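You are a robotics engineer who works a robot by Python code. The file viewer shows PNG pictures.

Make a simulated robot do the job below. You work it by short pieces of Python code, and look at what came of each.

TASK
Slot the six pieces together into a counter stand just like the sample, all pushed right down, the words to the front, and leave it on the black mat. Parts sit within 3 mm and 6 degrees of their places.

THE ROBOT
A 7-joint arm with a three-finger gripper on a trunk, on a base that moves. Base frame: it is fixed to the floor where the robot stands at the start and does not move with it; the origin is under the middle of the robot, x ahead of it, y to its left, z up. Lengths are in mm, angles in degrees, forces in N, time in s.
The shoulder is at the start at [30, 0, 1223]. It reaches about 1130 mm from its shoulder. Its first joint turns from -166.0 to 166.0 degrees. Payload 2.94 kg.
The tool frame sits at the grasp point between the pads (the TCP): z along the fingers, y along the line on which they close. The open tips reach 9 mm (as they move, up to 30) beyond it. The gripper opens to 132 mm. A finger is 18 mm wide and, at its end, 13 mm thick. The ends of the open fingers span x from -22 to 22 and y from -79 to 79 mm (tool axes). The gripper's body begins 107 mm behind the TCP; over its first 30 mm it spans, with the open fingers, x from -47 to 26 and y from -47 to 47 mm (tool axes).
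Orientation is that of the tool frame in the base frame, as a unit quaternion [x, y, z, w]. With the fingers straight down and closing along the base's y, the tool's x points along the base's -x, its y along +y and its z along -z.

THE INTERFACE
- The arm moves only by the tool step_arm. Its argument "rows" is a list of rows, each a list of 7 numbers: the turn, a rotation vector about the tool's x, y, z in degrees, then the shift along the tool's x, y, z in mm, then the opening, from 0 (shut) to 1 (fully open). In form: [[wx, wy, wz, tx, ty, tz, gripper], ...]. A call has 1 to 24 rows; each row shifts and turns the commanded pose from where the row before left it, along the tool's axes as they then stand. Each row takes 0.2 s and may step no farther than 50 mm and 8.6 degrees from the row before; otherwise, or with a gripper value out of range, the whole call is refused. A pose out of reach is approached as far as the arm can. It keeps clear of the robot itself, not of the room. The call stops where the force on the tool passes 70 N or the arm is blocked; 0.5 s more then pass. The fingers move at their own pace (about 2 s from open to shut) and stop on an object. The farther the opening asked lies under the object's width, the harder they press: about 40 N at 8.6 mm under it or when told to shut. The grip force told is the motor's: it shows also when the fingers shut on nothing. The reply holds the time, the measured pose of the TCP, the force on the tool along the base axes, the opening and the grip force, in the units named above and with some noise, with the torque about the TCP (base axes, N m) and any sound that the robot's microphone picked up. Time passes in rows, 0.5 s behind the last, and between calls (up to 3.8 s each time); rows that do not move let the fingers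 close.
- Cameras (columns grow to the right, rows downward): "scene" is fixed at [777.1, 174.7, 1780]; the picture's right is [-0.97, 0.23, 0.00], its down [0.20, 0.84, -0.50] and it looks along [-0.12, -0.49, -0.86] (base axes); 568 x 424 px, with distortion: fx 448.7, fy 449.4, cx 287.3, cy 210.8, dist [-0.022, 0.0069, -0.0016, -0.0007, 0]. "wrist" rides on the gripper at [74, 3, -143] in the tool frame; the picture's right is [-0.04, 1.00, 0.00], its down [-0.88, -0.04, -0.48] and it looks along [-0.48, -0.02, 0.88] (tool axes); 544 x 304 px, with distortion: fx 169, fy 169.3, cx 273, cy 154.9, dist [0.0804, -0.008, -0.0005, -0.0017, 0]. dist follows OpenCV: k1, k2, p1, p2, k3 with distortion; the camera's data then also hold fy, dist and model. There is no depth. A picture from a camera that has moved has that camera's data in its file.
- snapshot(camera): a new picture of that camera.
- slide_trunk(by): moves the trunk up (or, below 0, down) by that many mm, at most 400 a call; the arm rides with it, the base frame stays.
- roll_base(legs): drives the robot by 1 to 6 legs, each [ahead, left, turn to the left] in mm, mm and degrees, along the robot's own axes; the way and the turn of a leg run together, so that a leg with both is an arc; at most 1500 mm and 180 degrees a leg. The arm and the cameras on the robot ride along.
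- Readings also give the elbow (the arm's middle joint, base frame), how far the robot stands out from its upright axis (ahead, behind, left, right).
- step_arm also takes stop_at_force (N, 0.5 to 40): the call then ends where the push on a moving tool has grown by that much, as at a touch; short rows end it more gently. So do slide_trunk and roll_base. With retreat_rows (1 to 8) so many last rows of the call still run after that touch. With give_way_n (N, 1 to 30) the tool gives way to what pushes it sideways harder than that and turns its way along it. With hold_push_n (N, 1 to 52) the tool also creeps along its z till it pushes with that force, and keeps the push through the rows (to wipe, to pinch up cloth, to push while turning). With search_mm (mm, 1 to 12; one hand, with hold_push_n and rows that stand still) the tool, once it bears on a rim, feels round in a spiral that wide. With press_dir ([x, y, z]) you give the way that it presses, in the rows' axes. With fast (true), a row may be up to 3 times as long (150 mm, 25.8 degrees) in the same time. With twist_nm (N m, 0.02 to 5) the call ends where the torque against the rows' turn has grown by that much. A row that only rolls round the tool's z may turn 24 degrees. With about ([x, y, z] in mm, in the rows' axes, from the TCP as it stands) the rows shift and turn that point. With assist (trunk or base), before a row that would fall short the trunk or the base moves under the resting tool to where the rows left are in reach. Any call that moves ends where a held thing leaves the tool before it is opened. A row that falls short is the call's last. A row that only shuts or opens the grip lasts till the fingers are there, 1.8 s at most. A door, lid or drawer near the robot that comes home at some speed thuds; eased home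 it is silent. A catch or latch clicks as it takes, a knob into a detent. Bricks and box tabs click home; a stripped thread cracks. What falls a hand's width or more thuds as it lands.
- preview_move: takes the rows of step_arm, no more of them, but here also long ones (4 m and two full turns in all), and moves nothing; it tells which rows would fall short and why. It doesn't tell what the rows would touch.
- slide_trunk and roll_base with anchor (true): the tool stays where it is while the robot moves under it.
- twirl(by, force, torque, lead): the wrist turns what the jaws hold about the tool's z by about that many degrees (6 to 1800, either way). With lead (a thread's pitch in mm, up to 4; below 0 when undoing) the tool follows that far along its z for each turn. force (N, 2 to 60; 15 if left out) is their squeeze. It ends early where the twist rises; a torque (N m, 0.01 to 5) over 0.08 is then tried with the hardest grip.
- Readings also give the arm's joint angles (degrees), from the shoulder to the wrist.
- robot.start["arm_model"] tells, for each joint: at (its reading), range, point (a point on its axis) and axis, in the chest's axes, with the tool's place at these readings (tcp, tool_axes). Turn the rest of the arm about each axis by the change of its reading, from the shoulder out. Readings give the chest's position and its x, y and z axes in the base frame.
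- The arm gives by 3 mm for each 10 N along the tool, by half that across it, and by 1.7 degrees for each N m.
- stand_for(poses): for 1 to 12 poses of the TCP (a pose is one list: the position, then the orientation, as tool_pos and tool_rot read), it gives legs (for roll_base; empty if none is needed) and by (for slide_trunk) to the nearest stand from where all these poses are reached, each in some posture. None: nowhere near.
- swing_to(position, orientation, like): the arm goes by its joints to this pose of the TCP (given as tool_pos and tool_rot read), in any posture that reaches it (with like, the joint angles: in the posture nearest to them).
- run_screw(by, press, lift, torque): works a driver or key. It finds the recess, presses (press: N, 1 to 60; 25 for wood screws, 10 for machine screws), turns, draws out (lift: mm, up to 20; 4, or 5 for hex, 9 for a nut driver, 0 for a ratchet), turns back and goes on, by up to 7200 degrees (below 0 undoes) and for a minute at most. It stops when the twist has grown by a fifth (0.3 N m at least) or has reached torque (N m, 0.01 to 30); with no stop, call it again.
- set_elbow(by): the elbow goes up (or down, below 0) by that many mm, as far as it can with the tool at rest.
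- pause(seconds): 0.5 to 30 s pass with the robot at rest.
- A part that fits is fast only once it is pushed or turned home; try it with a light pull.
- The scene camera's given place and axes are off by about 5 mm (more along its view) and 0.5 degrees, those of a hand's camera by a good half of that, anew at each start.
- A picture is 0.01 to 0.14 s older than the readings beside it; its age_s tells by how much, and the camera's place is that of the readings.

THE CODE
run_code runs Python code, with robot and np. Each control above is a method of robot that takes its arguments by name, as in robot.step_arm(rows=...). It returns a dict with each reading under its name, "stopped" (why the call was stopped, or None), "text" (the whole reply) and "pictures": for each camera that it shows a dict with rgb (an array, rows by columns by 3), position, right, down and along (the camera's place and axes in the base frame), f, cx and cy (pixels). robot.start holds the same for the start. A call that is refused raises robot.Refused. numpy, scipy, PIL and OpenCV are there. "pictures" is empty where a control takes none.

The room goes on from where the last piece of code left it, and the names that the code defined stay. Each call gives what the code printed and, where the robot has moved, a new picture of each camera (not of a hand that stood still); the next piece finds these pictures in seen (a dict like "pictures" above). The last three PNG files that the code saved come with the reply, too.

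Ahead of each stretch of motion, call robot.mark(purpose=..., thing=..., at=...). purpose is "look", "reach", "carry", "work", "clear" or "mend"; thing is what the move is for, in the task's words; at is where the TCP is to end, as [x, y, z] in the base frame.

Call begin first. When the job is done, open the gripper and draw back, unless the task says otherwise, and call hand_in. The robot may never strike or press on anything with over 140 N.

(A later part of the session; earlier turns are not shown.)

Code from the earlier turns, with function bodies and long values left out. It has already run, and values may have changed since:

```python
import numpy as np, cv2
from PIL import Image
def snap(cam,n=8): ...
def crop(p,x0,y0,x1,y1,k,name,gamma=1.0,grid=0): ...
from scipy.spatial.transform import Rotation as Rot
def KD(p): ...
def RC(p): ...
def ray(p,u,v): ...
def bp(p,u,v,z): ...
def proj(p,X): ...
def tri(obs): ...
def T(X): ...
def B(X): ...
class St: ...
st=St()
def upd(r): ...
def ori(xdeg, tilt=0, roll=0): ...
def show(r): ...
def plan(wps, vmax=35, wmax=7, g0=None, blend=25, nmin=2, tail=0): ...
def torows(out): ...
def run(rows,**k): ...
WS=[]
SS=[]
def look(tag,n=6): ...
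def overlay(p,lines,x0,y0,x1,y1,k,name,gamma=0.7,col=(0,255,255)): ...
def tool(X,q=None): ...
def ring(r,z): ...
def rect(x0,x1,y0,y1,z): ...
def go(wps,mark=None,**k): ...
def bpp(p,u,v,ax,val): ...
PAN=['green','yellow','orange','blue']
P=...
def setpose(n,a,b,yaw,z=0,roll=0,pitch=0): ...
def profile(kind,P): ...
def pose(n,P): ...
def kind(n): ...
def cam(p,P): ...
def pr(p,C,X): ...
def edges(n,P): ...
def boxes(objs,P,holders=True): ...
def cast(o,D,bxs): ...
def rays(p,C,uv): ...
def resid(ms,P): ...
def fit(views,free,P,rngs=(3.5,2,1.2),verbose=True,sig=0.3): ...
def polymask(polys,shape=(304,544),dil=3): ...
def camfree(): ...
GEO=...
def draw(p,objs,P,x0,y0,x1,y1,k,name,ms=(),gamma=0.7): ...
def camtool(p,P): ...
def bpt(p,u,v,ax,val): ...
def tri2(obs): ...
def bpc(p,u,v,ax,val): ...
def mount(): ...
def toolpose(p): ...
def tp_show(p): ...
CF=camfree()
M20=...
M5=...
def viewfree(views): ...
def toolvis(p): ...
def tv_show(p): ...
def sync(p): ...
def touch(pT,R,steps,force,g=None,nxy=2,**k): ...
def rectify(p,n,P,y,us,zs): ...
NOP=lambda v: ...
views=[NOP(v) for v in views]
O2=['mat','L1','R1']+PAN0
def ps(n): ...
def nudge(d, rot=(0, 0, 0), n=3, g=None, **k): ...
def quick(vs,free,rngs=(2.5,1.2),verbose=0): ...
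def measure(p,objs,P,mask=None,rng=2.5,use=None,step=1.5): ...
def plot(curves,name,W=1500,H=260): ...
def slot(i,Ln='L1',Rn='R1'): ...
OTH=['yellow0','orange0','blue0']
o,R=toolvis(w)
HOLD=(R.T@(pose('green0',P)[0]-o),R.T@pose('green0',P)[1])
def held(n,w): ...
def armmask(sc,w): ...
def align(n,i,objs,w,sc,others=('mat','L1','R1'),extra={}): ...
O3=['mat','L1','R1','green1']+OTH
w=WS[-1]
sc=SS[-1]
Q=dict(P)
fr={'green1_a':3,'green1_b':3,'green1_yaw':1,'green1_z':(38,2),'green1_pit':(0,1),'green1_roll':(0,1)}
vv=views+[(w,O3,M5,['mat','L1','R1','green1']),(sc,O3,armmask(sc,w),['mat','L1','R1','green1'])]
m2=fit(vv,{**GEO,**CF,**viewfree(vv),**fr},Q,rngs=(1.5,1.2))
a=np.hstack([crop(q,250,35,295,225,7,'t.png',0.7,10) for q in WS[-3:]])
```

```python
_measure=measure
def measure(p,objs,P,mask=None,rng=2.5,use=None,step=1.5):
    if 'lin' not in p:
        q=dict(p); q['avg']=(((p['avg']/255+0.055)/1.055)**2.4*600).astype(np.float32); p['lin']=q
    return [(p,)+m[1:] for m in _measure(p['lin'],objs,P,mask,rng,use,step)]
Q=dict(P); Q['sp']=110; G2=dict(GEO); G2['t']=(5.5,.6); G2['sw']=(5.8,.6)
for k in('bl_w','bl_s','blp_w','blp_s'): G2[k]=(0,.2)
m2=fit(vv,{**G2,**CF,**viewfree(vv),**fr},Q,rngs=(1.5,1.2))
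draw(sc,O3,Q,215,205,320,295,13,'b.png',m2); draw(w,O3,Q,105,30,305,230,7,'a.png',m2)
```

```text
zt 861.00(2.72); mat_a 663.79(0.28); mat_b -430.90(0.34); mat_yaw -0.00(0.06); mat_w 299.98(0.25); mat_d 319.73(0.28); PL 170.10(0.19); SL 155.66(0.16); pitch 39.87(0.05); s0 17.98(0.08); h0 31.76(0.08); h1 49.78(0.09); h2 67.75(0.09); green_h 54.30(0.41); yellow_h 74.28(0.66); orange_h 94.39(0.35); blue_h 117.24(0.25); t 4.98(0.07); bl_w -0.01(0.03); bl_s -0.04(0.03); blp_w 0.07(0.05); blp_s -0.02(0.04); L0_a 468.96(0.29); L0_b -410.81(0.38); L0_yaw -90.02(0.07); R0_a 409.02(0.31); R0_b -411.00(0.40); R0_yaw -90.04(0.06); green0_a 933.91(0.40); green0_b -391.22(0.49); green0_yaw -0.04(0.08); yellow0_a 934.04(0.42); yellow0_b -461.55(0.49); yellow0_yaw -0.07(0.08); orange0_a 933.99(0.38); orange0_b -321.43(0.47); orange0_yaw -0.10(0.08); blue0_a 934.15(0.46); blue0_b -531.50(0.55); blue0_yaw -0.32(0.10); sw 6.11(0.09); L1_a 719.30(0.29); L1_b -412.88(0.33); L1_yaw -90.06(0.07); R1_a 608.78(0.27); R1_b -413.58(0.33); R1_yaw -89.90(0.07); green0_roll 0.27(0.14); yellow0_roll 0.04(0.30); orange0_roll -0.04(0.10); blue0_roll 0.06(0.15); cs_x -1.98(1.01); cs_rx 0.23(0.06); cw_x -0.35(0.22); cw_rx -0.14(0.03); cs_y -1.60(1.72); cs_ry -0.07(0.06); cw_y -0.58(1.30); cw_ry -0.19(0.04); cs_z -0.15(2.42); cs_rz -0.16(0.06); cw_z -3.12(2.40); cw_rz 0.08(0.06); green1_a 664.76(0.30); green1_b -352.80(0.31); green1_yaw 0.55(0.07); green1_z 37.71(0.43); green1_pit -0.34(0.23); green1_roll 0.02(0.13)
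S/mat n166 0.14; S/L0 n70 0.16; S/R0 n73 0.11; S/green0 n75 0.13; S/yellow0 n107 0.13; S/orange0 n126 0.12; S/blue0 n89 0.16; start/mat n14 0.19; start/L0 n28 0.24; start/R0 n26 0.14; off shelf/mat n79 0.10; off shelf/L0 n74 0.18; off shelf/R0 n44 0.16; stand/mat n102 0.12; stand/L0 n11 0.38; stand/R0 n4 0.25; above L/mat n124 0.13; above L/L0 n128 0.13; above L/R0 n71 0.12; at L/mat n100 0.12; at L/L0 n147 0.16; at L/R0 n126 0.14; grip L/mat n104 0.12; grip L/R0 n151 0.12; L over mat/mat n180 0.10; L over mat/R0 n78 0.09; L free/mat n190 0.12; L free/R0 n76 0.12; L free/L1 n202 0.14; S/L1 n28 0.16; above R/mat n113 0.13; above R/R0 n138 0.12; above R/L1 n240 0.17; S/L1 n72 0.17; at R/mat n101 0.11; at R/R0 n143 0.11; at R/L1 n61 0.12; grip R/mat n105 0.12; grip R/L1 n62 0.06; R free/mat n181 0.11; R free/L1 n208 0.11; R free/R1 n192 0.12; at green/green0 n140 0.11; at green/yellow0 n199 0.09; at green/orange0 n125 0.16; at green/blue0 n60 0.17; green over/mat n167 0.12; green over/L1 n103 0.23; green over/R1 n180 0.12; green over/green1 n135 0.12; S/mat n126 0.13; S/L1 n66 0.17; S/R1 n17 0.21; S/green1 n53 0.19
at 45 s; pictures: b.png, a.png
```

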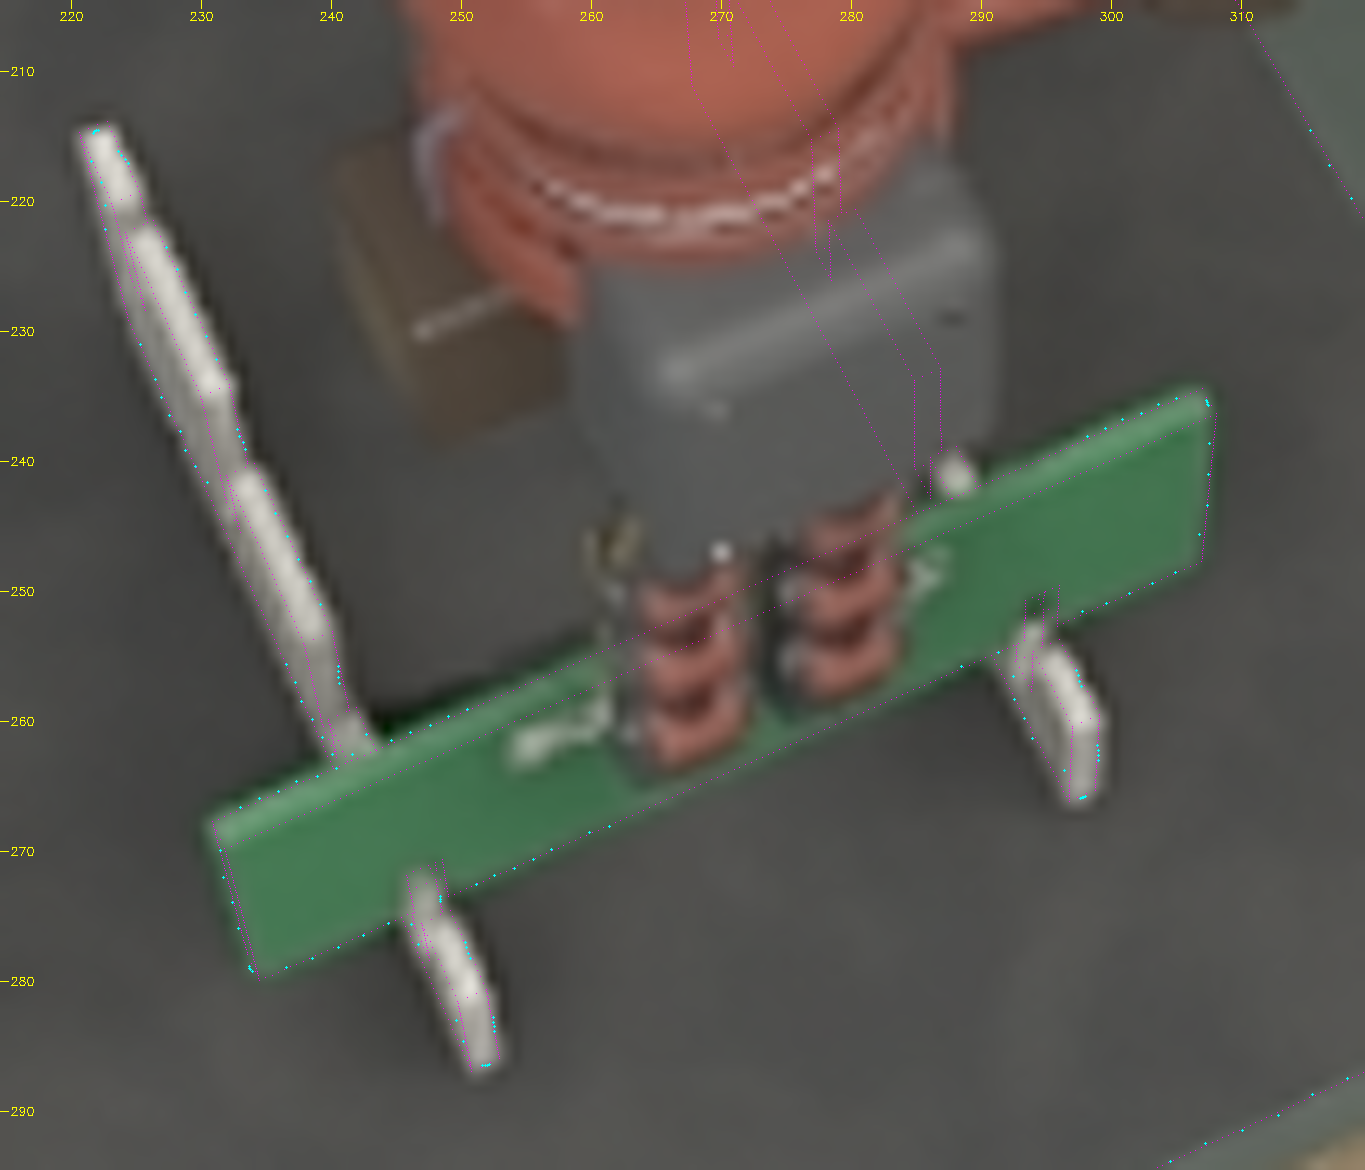

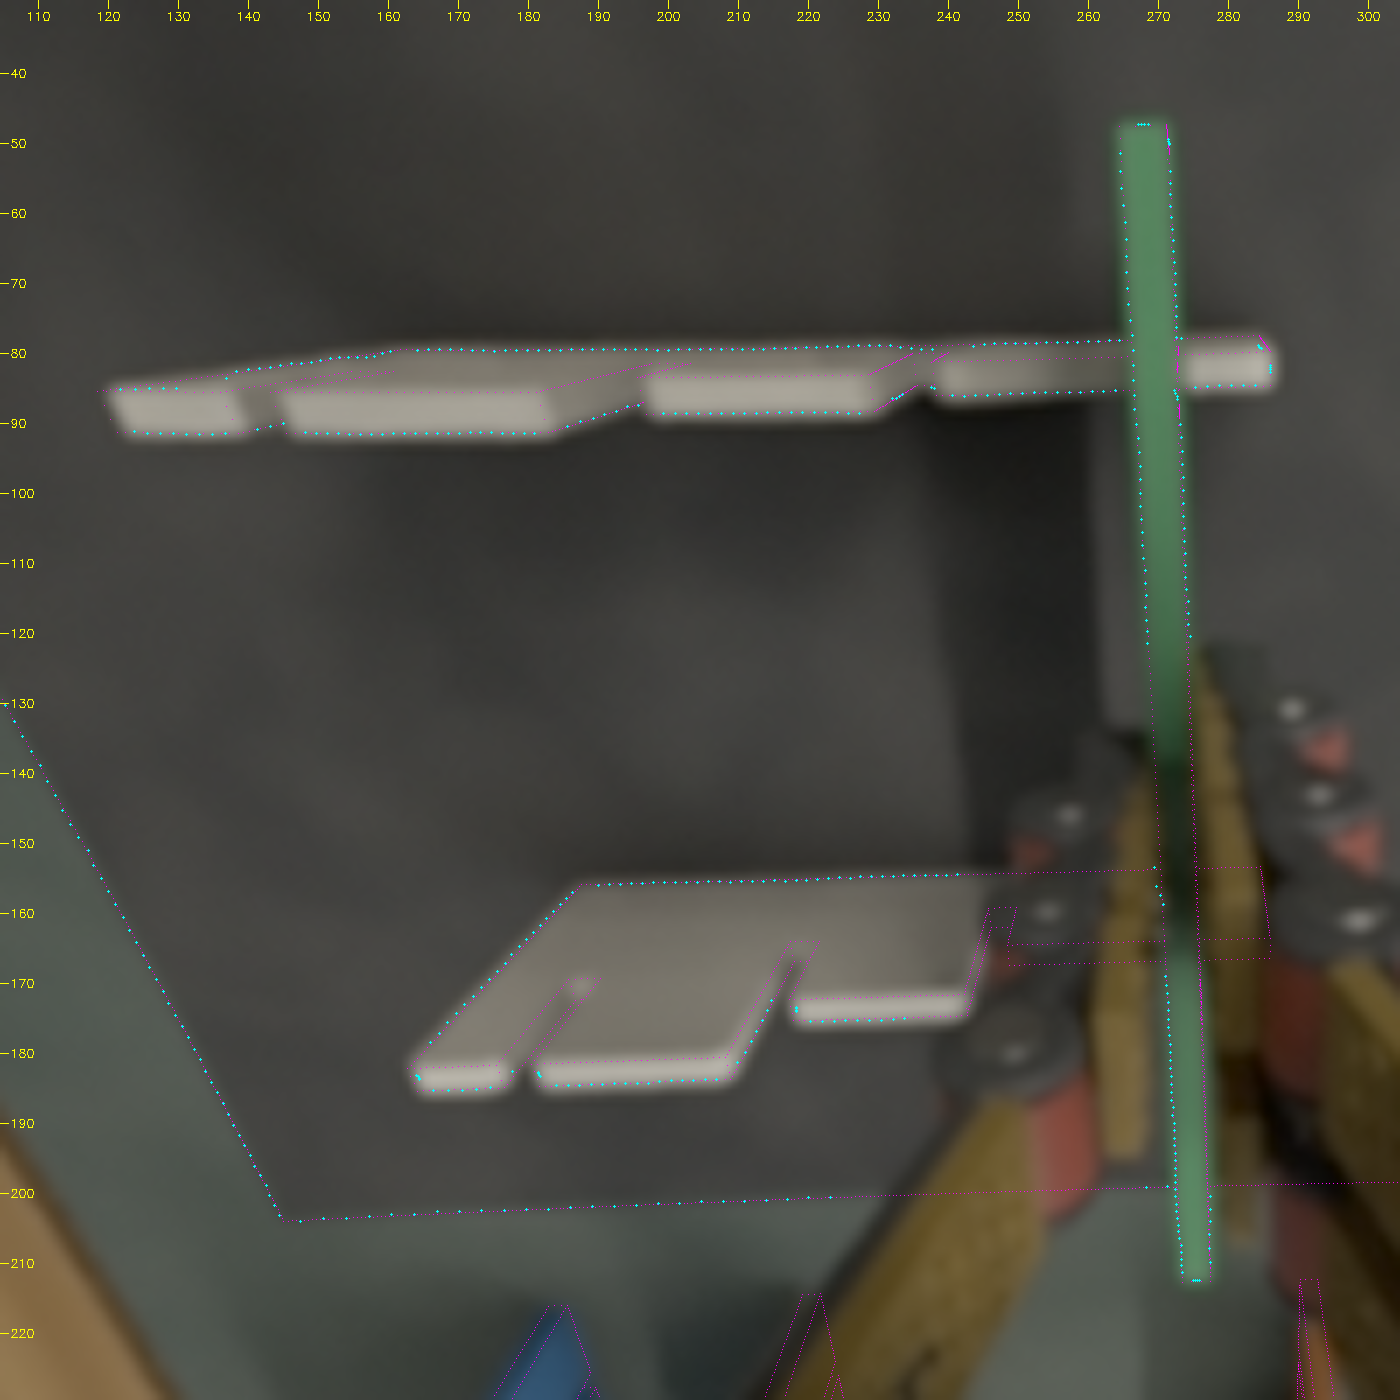

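```python
P.update(Q); GEO=G2
o,R=toolvis(WS[-1]); HOLD=(R.T@(pose('green1',P)[0]-o),R.T@pose('green1',P)[1]); print(HOLD[0])
def lower(dxy,rot,steps,force,nxy=2,**k):
    Rd=Rot.from_rotvec(B(np.radians(rot))); out=[]; z=0
    for i,d in enumerate(steps):
        f=min(1,(i+1)/nxy); z-=d; out.append((st.p+B([dxy[0]*f,dxy[1]*f,z]),Rot.from_rotvec(Rd.as_rotvec()*f)*st.R,st.g))
    r=run(torows(out),stop_at_force=force,**k)
    for l in r['text'].split('\n'):
        if 'sound' in l or 'heard' in l or 'click' in l: print(l)
    return r
sync(WS[-1])
r=lower([-0.55,-0.58],[0,0.25,-0.25],[2,2]+[2.3]*6,3.0)
w,sc=look('green mouth')
err,ey=align('green1',0,O3,w,sc)
```

```text
[-0.64 -0.28 60.48]
stop: None | T [ 662.98 -352.34  940.2 ] yaw(y-axis) 90.56 z-axis [-0.008, 0.0008, -1.0] F [-0.15  0.24 -1.3 ] M [-0.02, -0.04, 0.02] w 4.6 ff 38.0 t 47.1
green mouth tool by vision [ 662.77 -353.34  940.95] yaw(y) 90.46 lean deg [-0.42  0.27]
green1 [ 662.88 -353.42   19.42    0.41    0.2     0.29]
wrist: off [-1.13 -0.03 19.42] yaw off 0.05 spacing 110.69 [('mat', 180, 0.16), ('L1', 116, 0.21), ('R1', 189, 0.15), ('green1', 139, 0.11)]
scene: off [-1.41  0.15 19.42] yaw off 0.17
at 47 s; pictures: scene, wrist, a.png, b.png
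```

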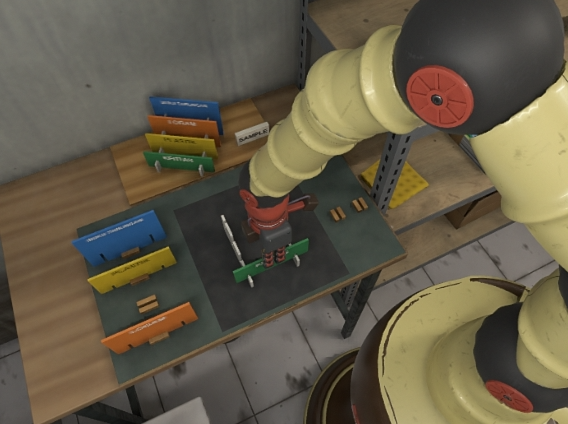

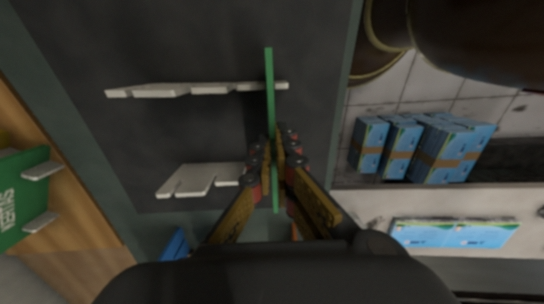

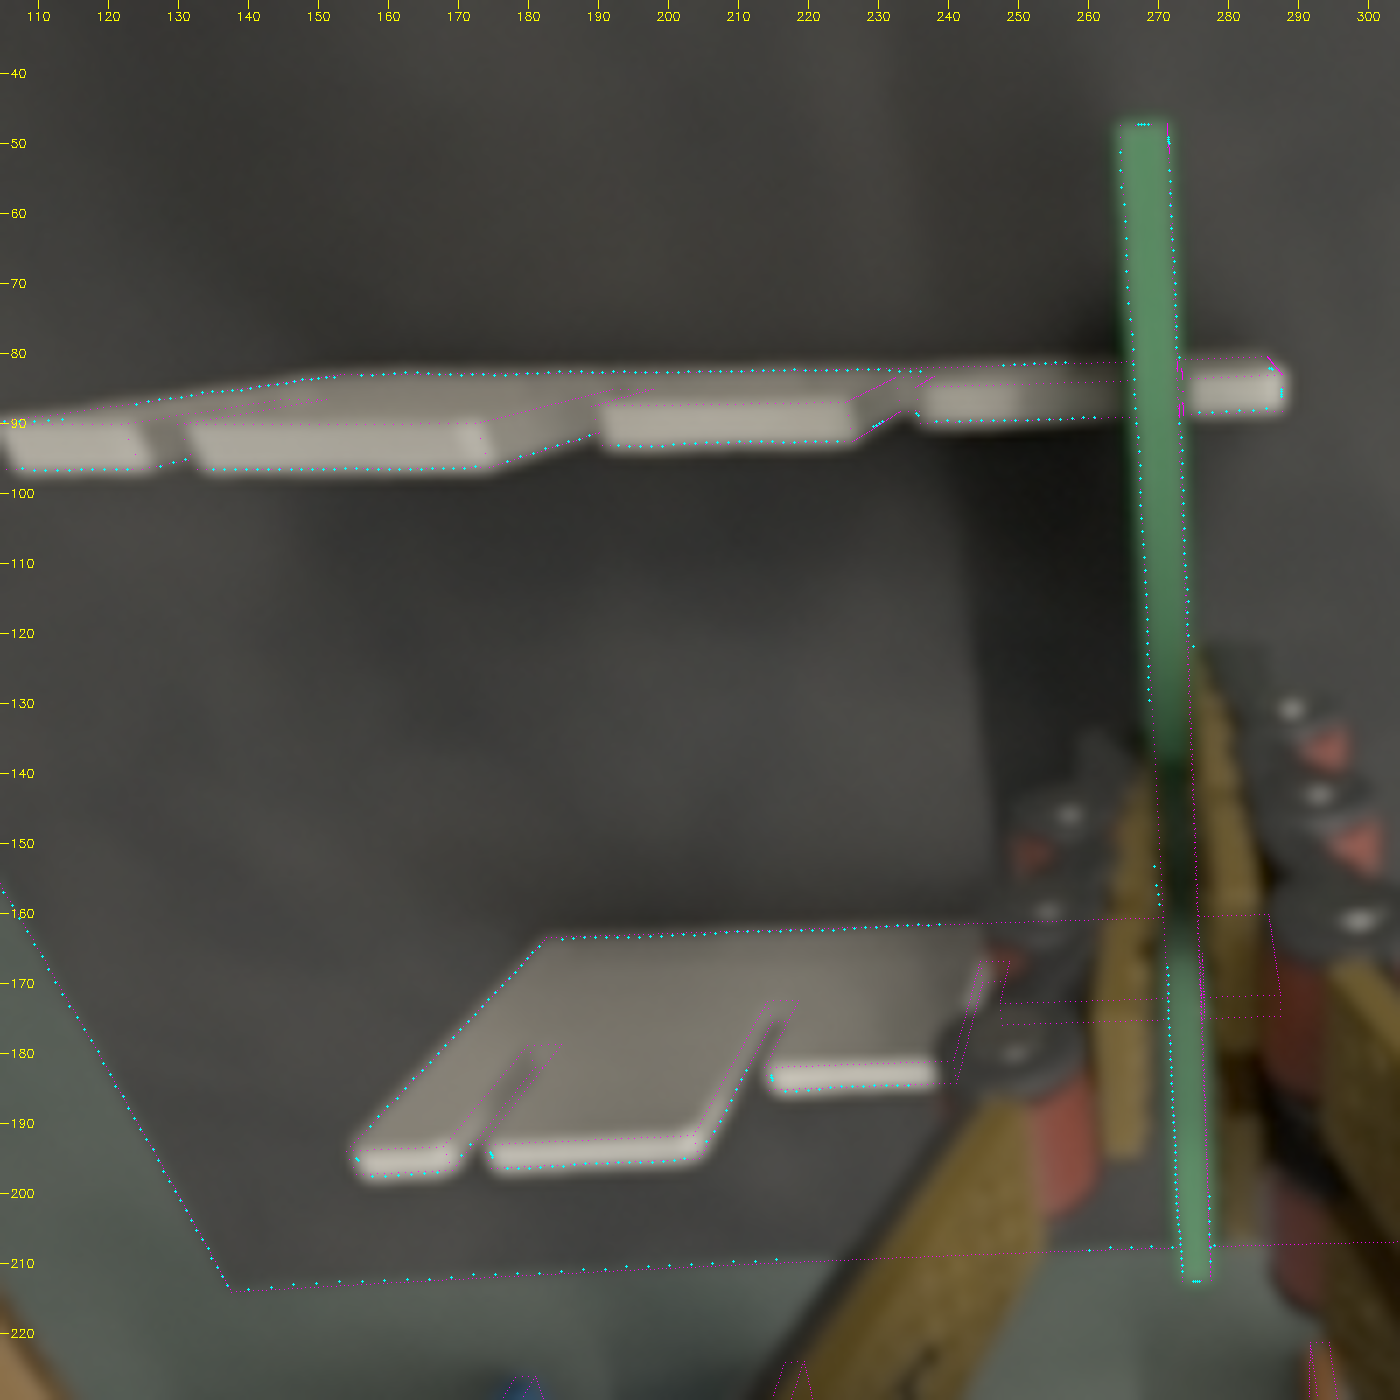

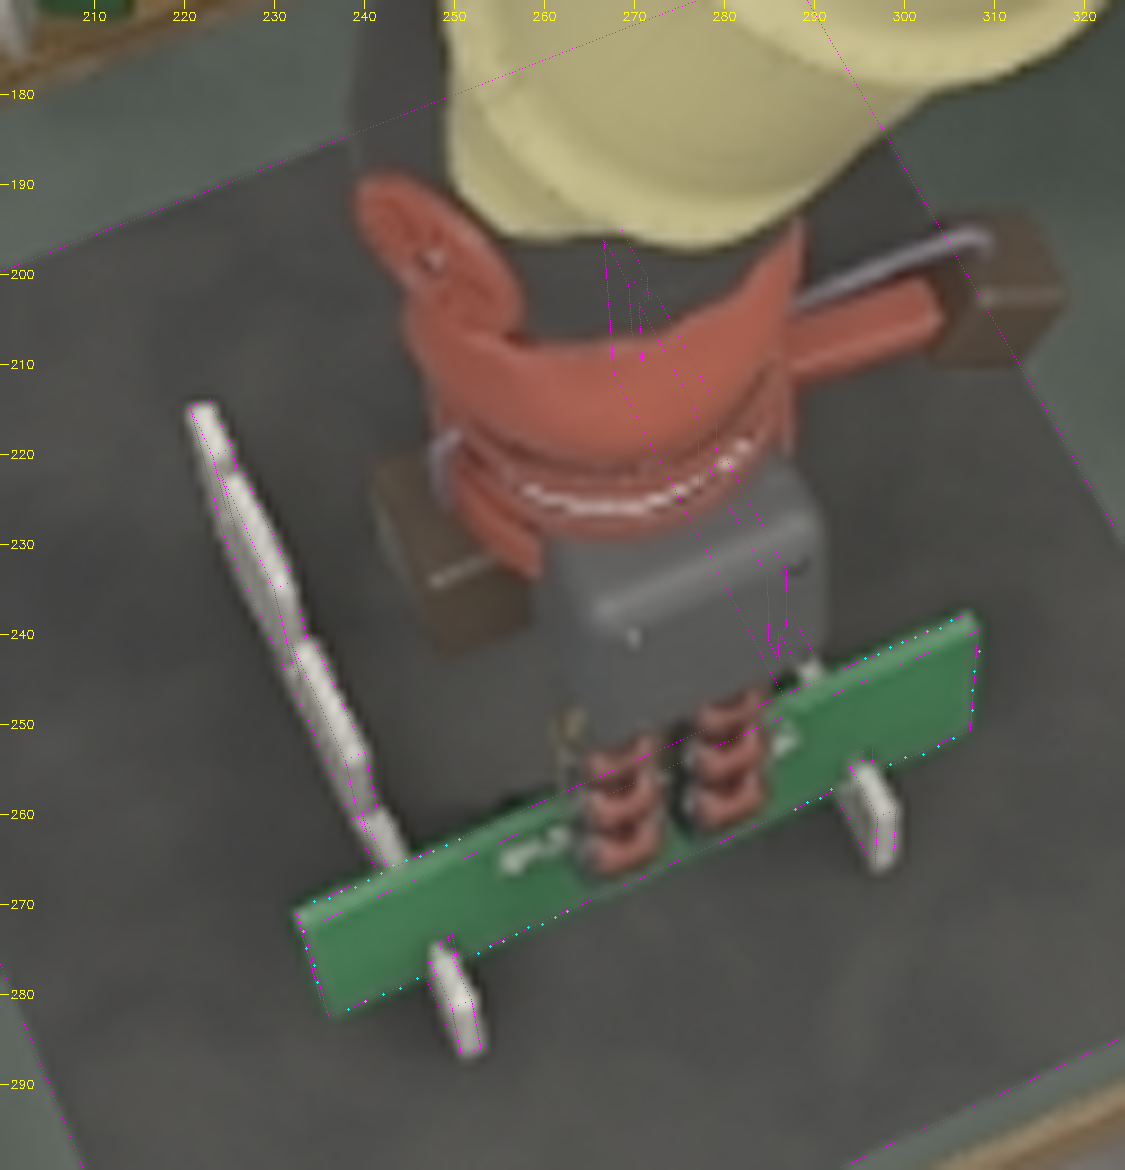

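```python
sync(WS[-1])
robot.mark(purpose='work',thing='green panel',at=(st.p-[0,0,19.5]).tolist())
r=lower([0.8,0],[-0.1,-0.1,0],[0.3,0.7]+[1]*5+[1.6]*10,6.0,nxy=1)
w,sc=look('green in')
err,ey=align('green1',0,O3,w,sc)
```

```text
stop: stopped in row 17: the force on the tool changed by as much as was asked; the commanded pose now lies on the row's line, as far along as the tool got | T [ 665.59 -353.5   921.5 ] yaw(y-axis) 90.56 z-axis [0.0, 0.0, -1.0] F [0.77 0.25 0.3 ] M [0.01, -0.01, -0.01] w 4.6 ff 38.1 t 51.2
green in tool by vision [ 663.77 -352.74  921.75] yaw(y) 90.76 lean deg [ 0.09 -0.04]
green1 [ 664.34 -353.12    0.03    0.71   -0.28   -0.12]
wrist: off [0.32 0.27 0.03] yaw off 0.35 spacing 110.69 [('mat', 187, 0.2), ('L1', 121, 0.13), ('R1', 220, 0.21), ('green1', 136, 0.12)]
scene: off [ 0.86 -0.36  0.03] yaw off 0.23
at 51 s; pictures: scene, wrist, a.png, b.png
```

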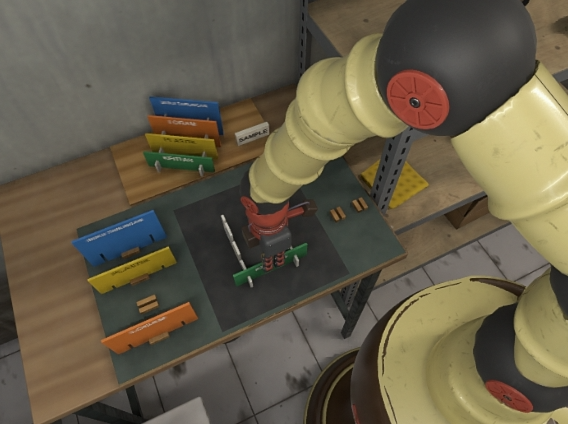

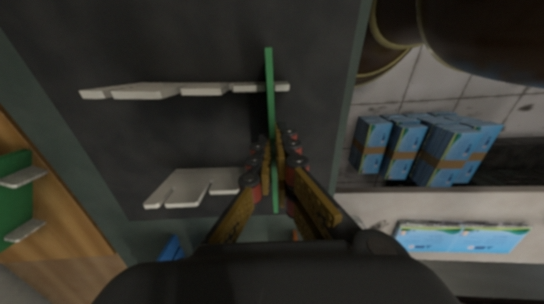

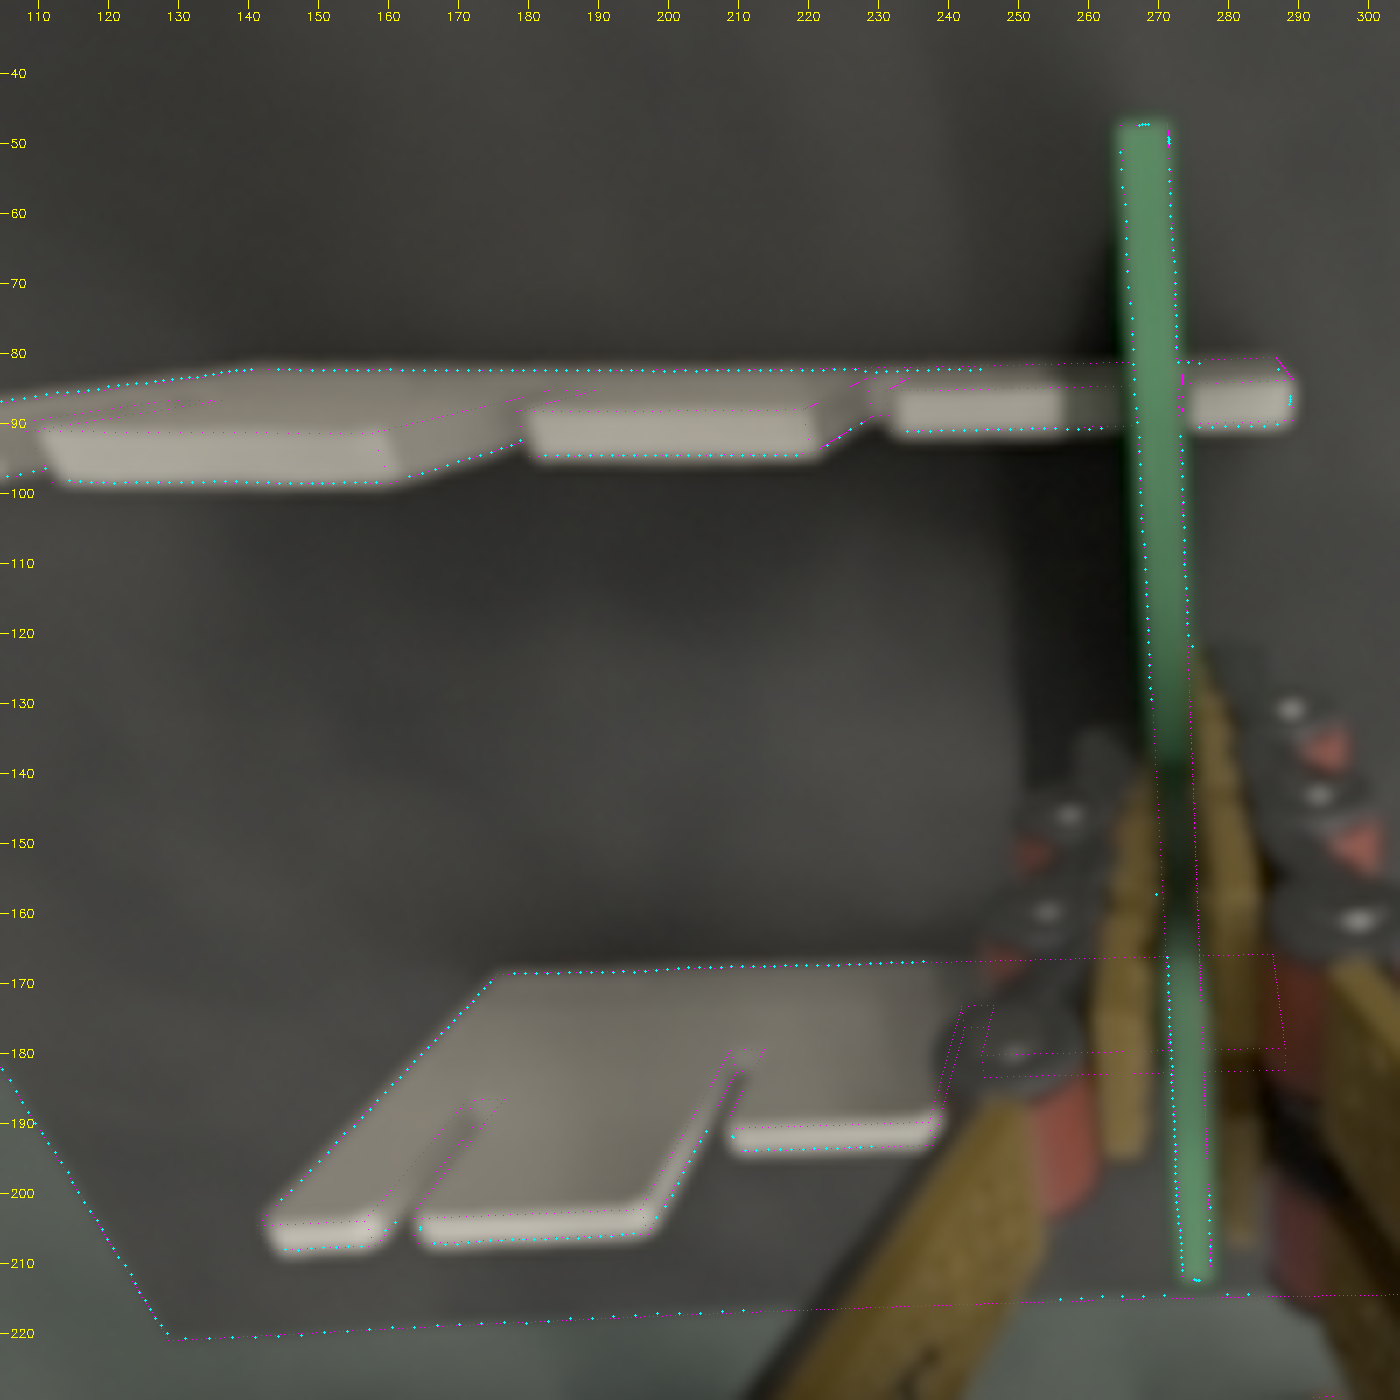

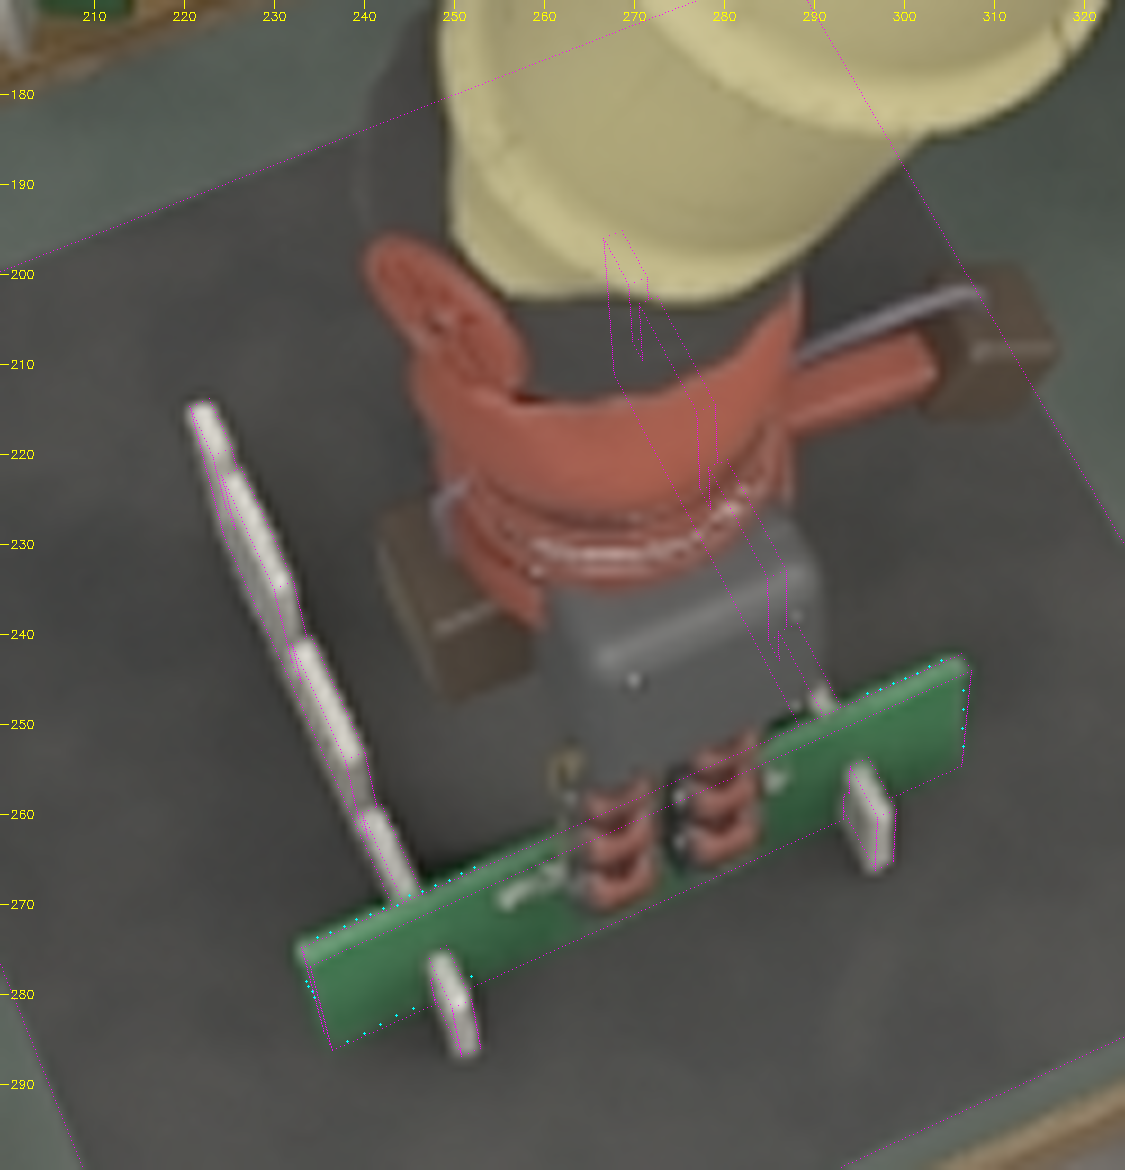

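```python
sync(WS[-1])
r=lower([0,0],[0,0.1,-0.2],[1.5]*4,14.0,nxy=1); print(r['text'])
w,sc=look('green pressed')
err,ey=align('green1',0,O3,w,sc)
```

```text
stop: stopped in row 4: the force on the tool changed by as much as was asked; the commanded pose now lies on the row's line, as far along as the tool got | T [ 665.71 -353.43  921.3 ] yaw(y-axis) 90.56 z-axis [-0.0002, -0.002, -1.0] F [1.05 0.6  1.9 ] M [-0.07, -0.07, 0.0] w 4.6 ff 38.5 t 52.7
clock: 52.7
tool_pos: [724.5, -207.8, 921.3]
tool_rot: [-0.109, 0.994, -0.001, 0.0]
ft_force: [0.9, 0.8, 1.9]
ft_torque: [-0.05, -0.08, 0.0]
grip_width: 4.6
finger_force: 38.5
joint angles: [52.6, 5.9, 45.3, 105.9, 0.3, 22.7, -65.0]
elbow: [598.3, -46.9, 1557.2]
joints allow a turn about the tool's z of: [230.0, -100.0]
trunk travel left (down, up): [-289.0, 251.0]
robot x, y, heading: [431.2, 127.3, 0.5]
stands out: [353.0, 288.0, 270.0, 403.0]
chest position: [434.3, 125.8, 1224.9]
chest axes: [[1.0, 0.0059, -0.0025], [-0.0059, 1.0, 0.0016], [0.0025, -0.0016, 1.0]]
stopped in row 4: the force on the tool changed by as much as was asked; the commanded pose now lies on the row's line, as far along as the tool got
green pressed tool by vision [ 663.84 -353.09  921.92] yaw(y) 90.73 lean deg [0.17 0.06]
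green1 [ 664.46 -353.36    0.26    0.7    -0.35    0.01]
wrist: off [0.44 0.03 0.26] yaw off 0.34 spacing 110.69 [('mat', 188, 0.18), ('L1', 121, 0.14), ('R1', 223, 0.21), ('green1', 137, 0.11)]
scene: off [1.05 0.02 0.26] yaw off 0.24
at 53 s; pictures: scene, wrist, a.png, b.png
```

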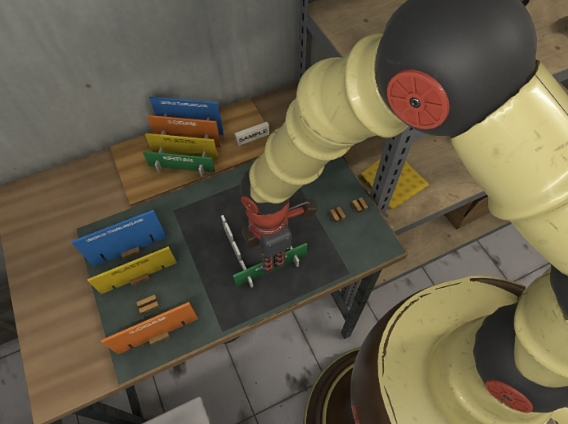

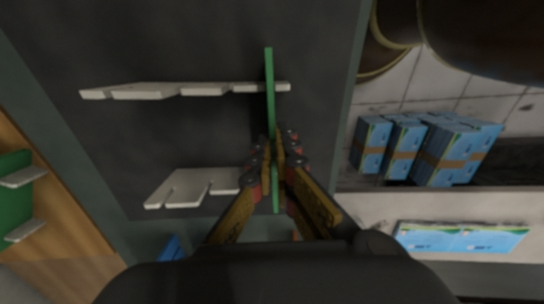

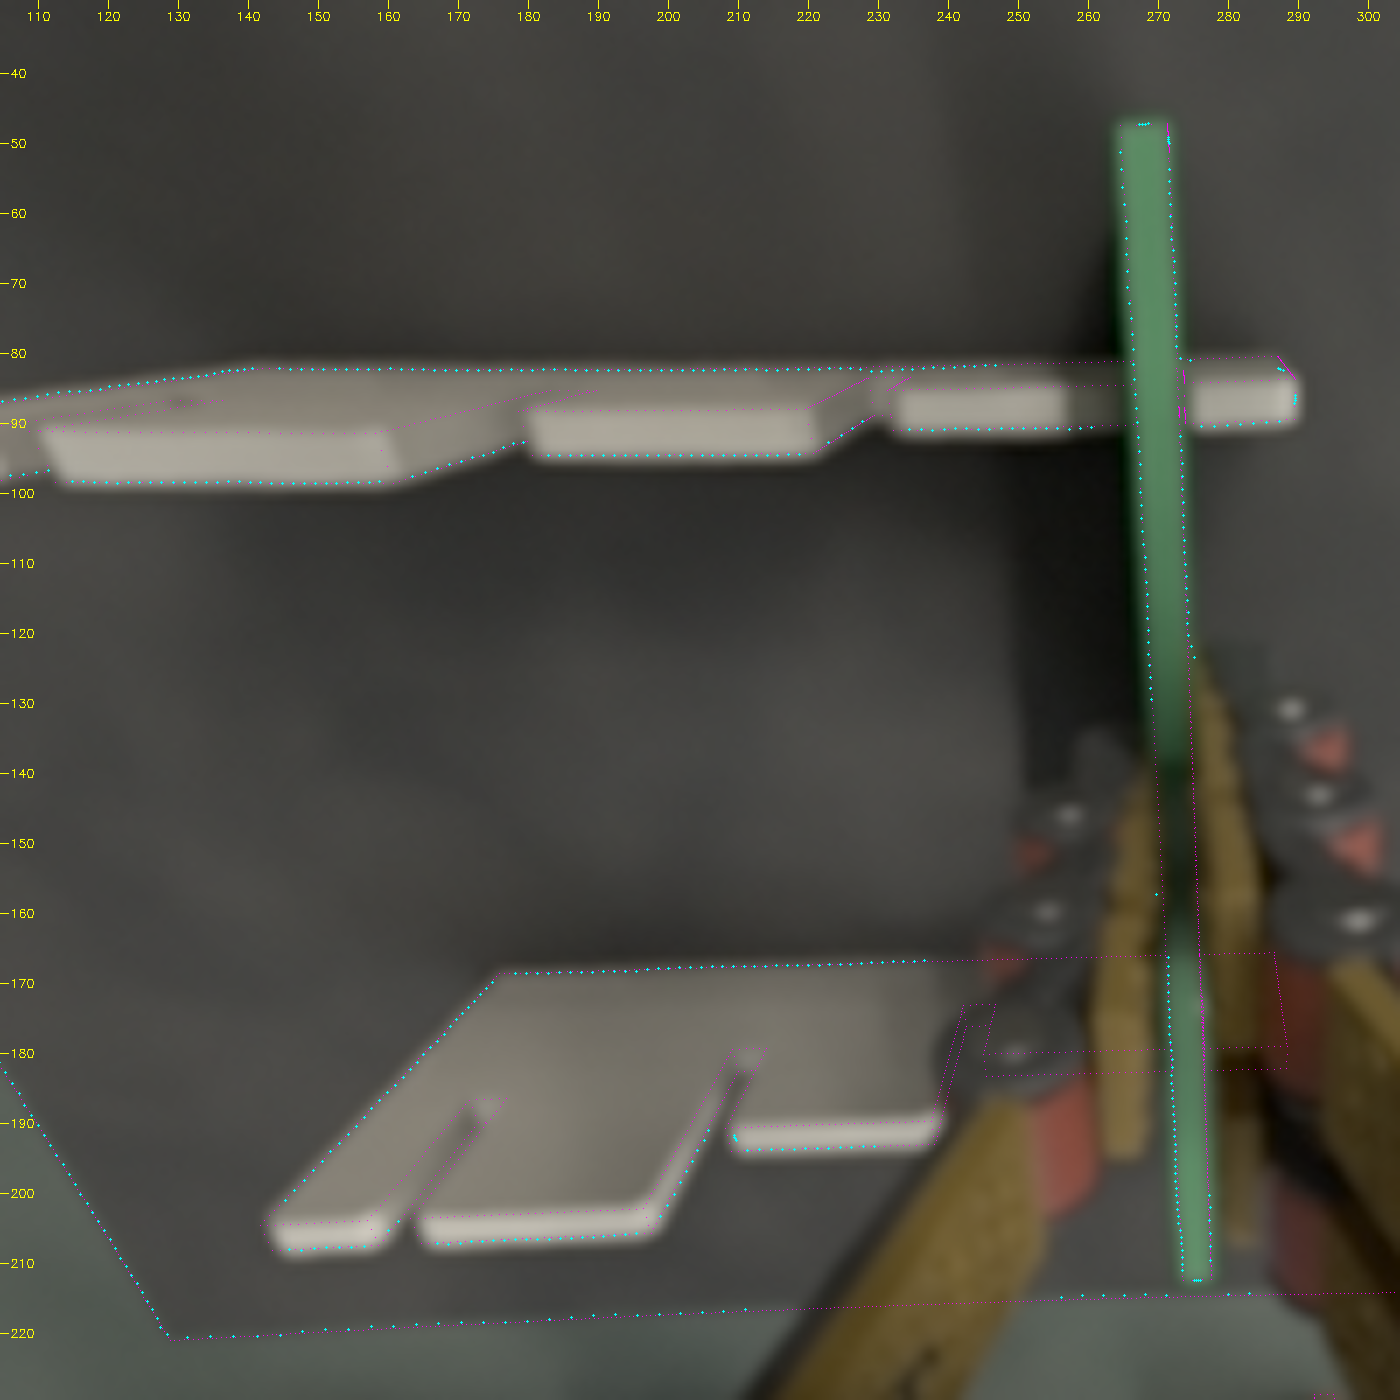

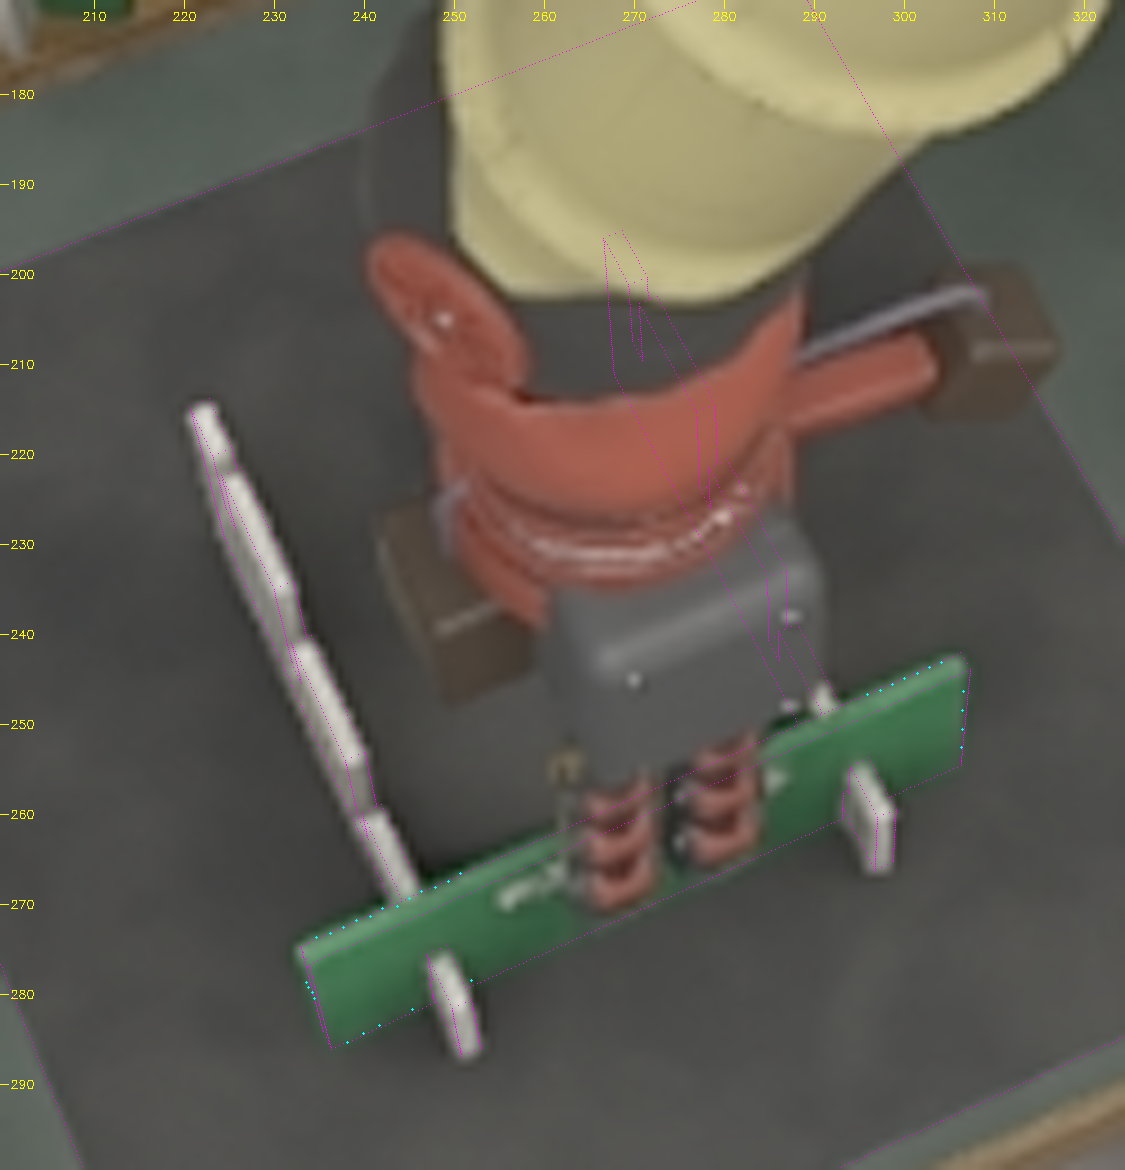

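```python
def release_and_reach(prev,nxt,zc):
    robot.mark(purpose='clear',thing=prev+' panel',at=[float(st.p[0]),float(st.p[1]),float(zc)])
    r=run([[0,0,0,0,0,0,0.15]])
    w,sc=look(prev+' free')
    assert st.r['grip_width']>18
    quick([(w,CUR,M20,['mat'])],{},rngs=(2.5,1.2)); sync(w); p0=T(st.p)
    n=nxt+'0'; g=np.array([P[n+'_a'],P[n+'_b'],P['zt']+P[nxt+'_h']+3]); Rg=ori(180.1)
    r=go([([p0[0],p0[1],zc],st.R,0.15),([g[0],g[1],zc],Rg,0.15),(g,Rg,0.15)],('reach',nxt+' panel'),vmax=30,blend=15)
    w,sc=look('at '+nxt)
    ms=quick([(w,CUR,M20,[x for x in CUR if x.endswith('0')])],{},rngs=(3,1.5,1.2)); tv_show(w)
    o,R=toolvis(w); print('in tool',R.T@(pose(n,P)[0]-o),[(m[1],len(r),round(float(1.48*np.median(np.abs(r))),2)) for m,r in zip(ms,resid(ms,P))])
    draw(w,CUR,P,120,0,420,304,4,'a.png',ms)
CUR=O3
release_and_reach('green','yellow',990)
```

```text
stop: None | T [ 664.73 -353.22  920.6 ] yaw(y-axis) 90.56 z-axis [0.0, 0.0, -1.0] F [-0.61  0.03  0.5 ] M [-0.01, -0.01, 0.0] w 20.2 ff 0.0 t 53.5
stop: None | T [ 932.92 -461.96  936.7 ] yaw(y-axis) 89.97 z-axis [-0.004, 0.0004, -1.0] F [ 0.86 -0.28  0.7 ] M [0.02, 0.01, -0.01] w 20.2 ff 0.0 t 57.2
at yellow tool by vision [ 933.59 -462.91  936.83] yaw(y) 90.00 lean deg [-0.4   0.19]
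in tool [-0.98  1.11 75.83] [('yellow0', 181, 0.14), ('orange0', 275, 0.14), ('blue0', 124, 0.26)]
at 57 s; pictures: scene, wrist, a.png
```

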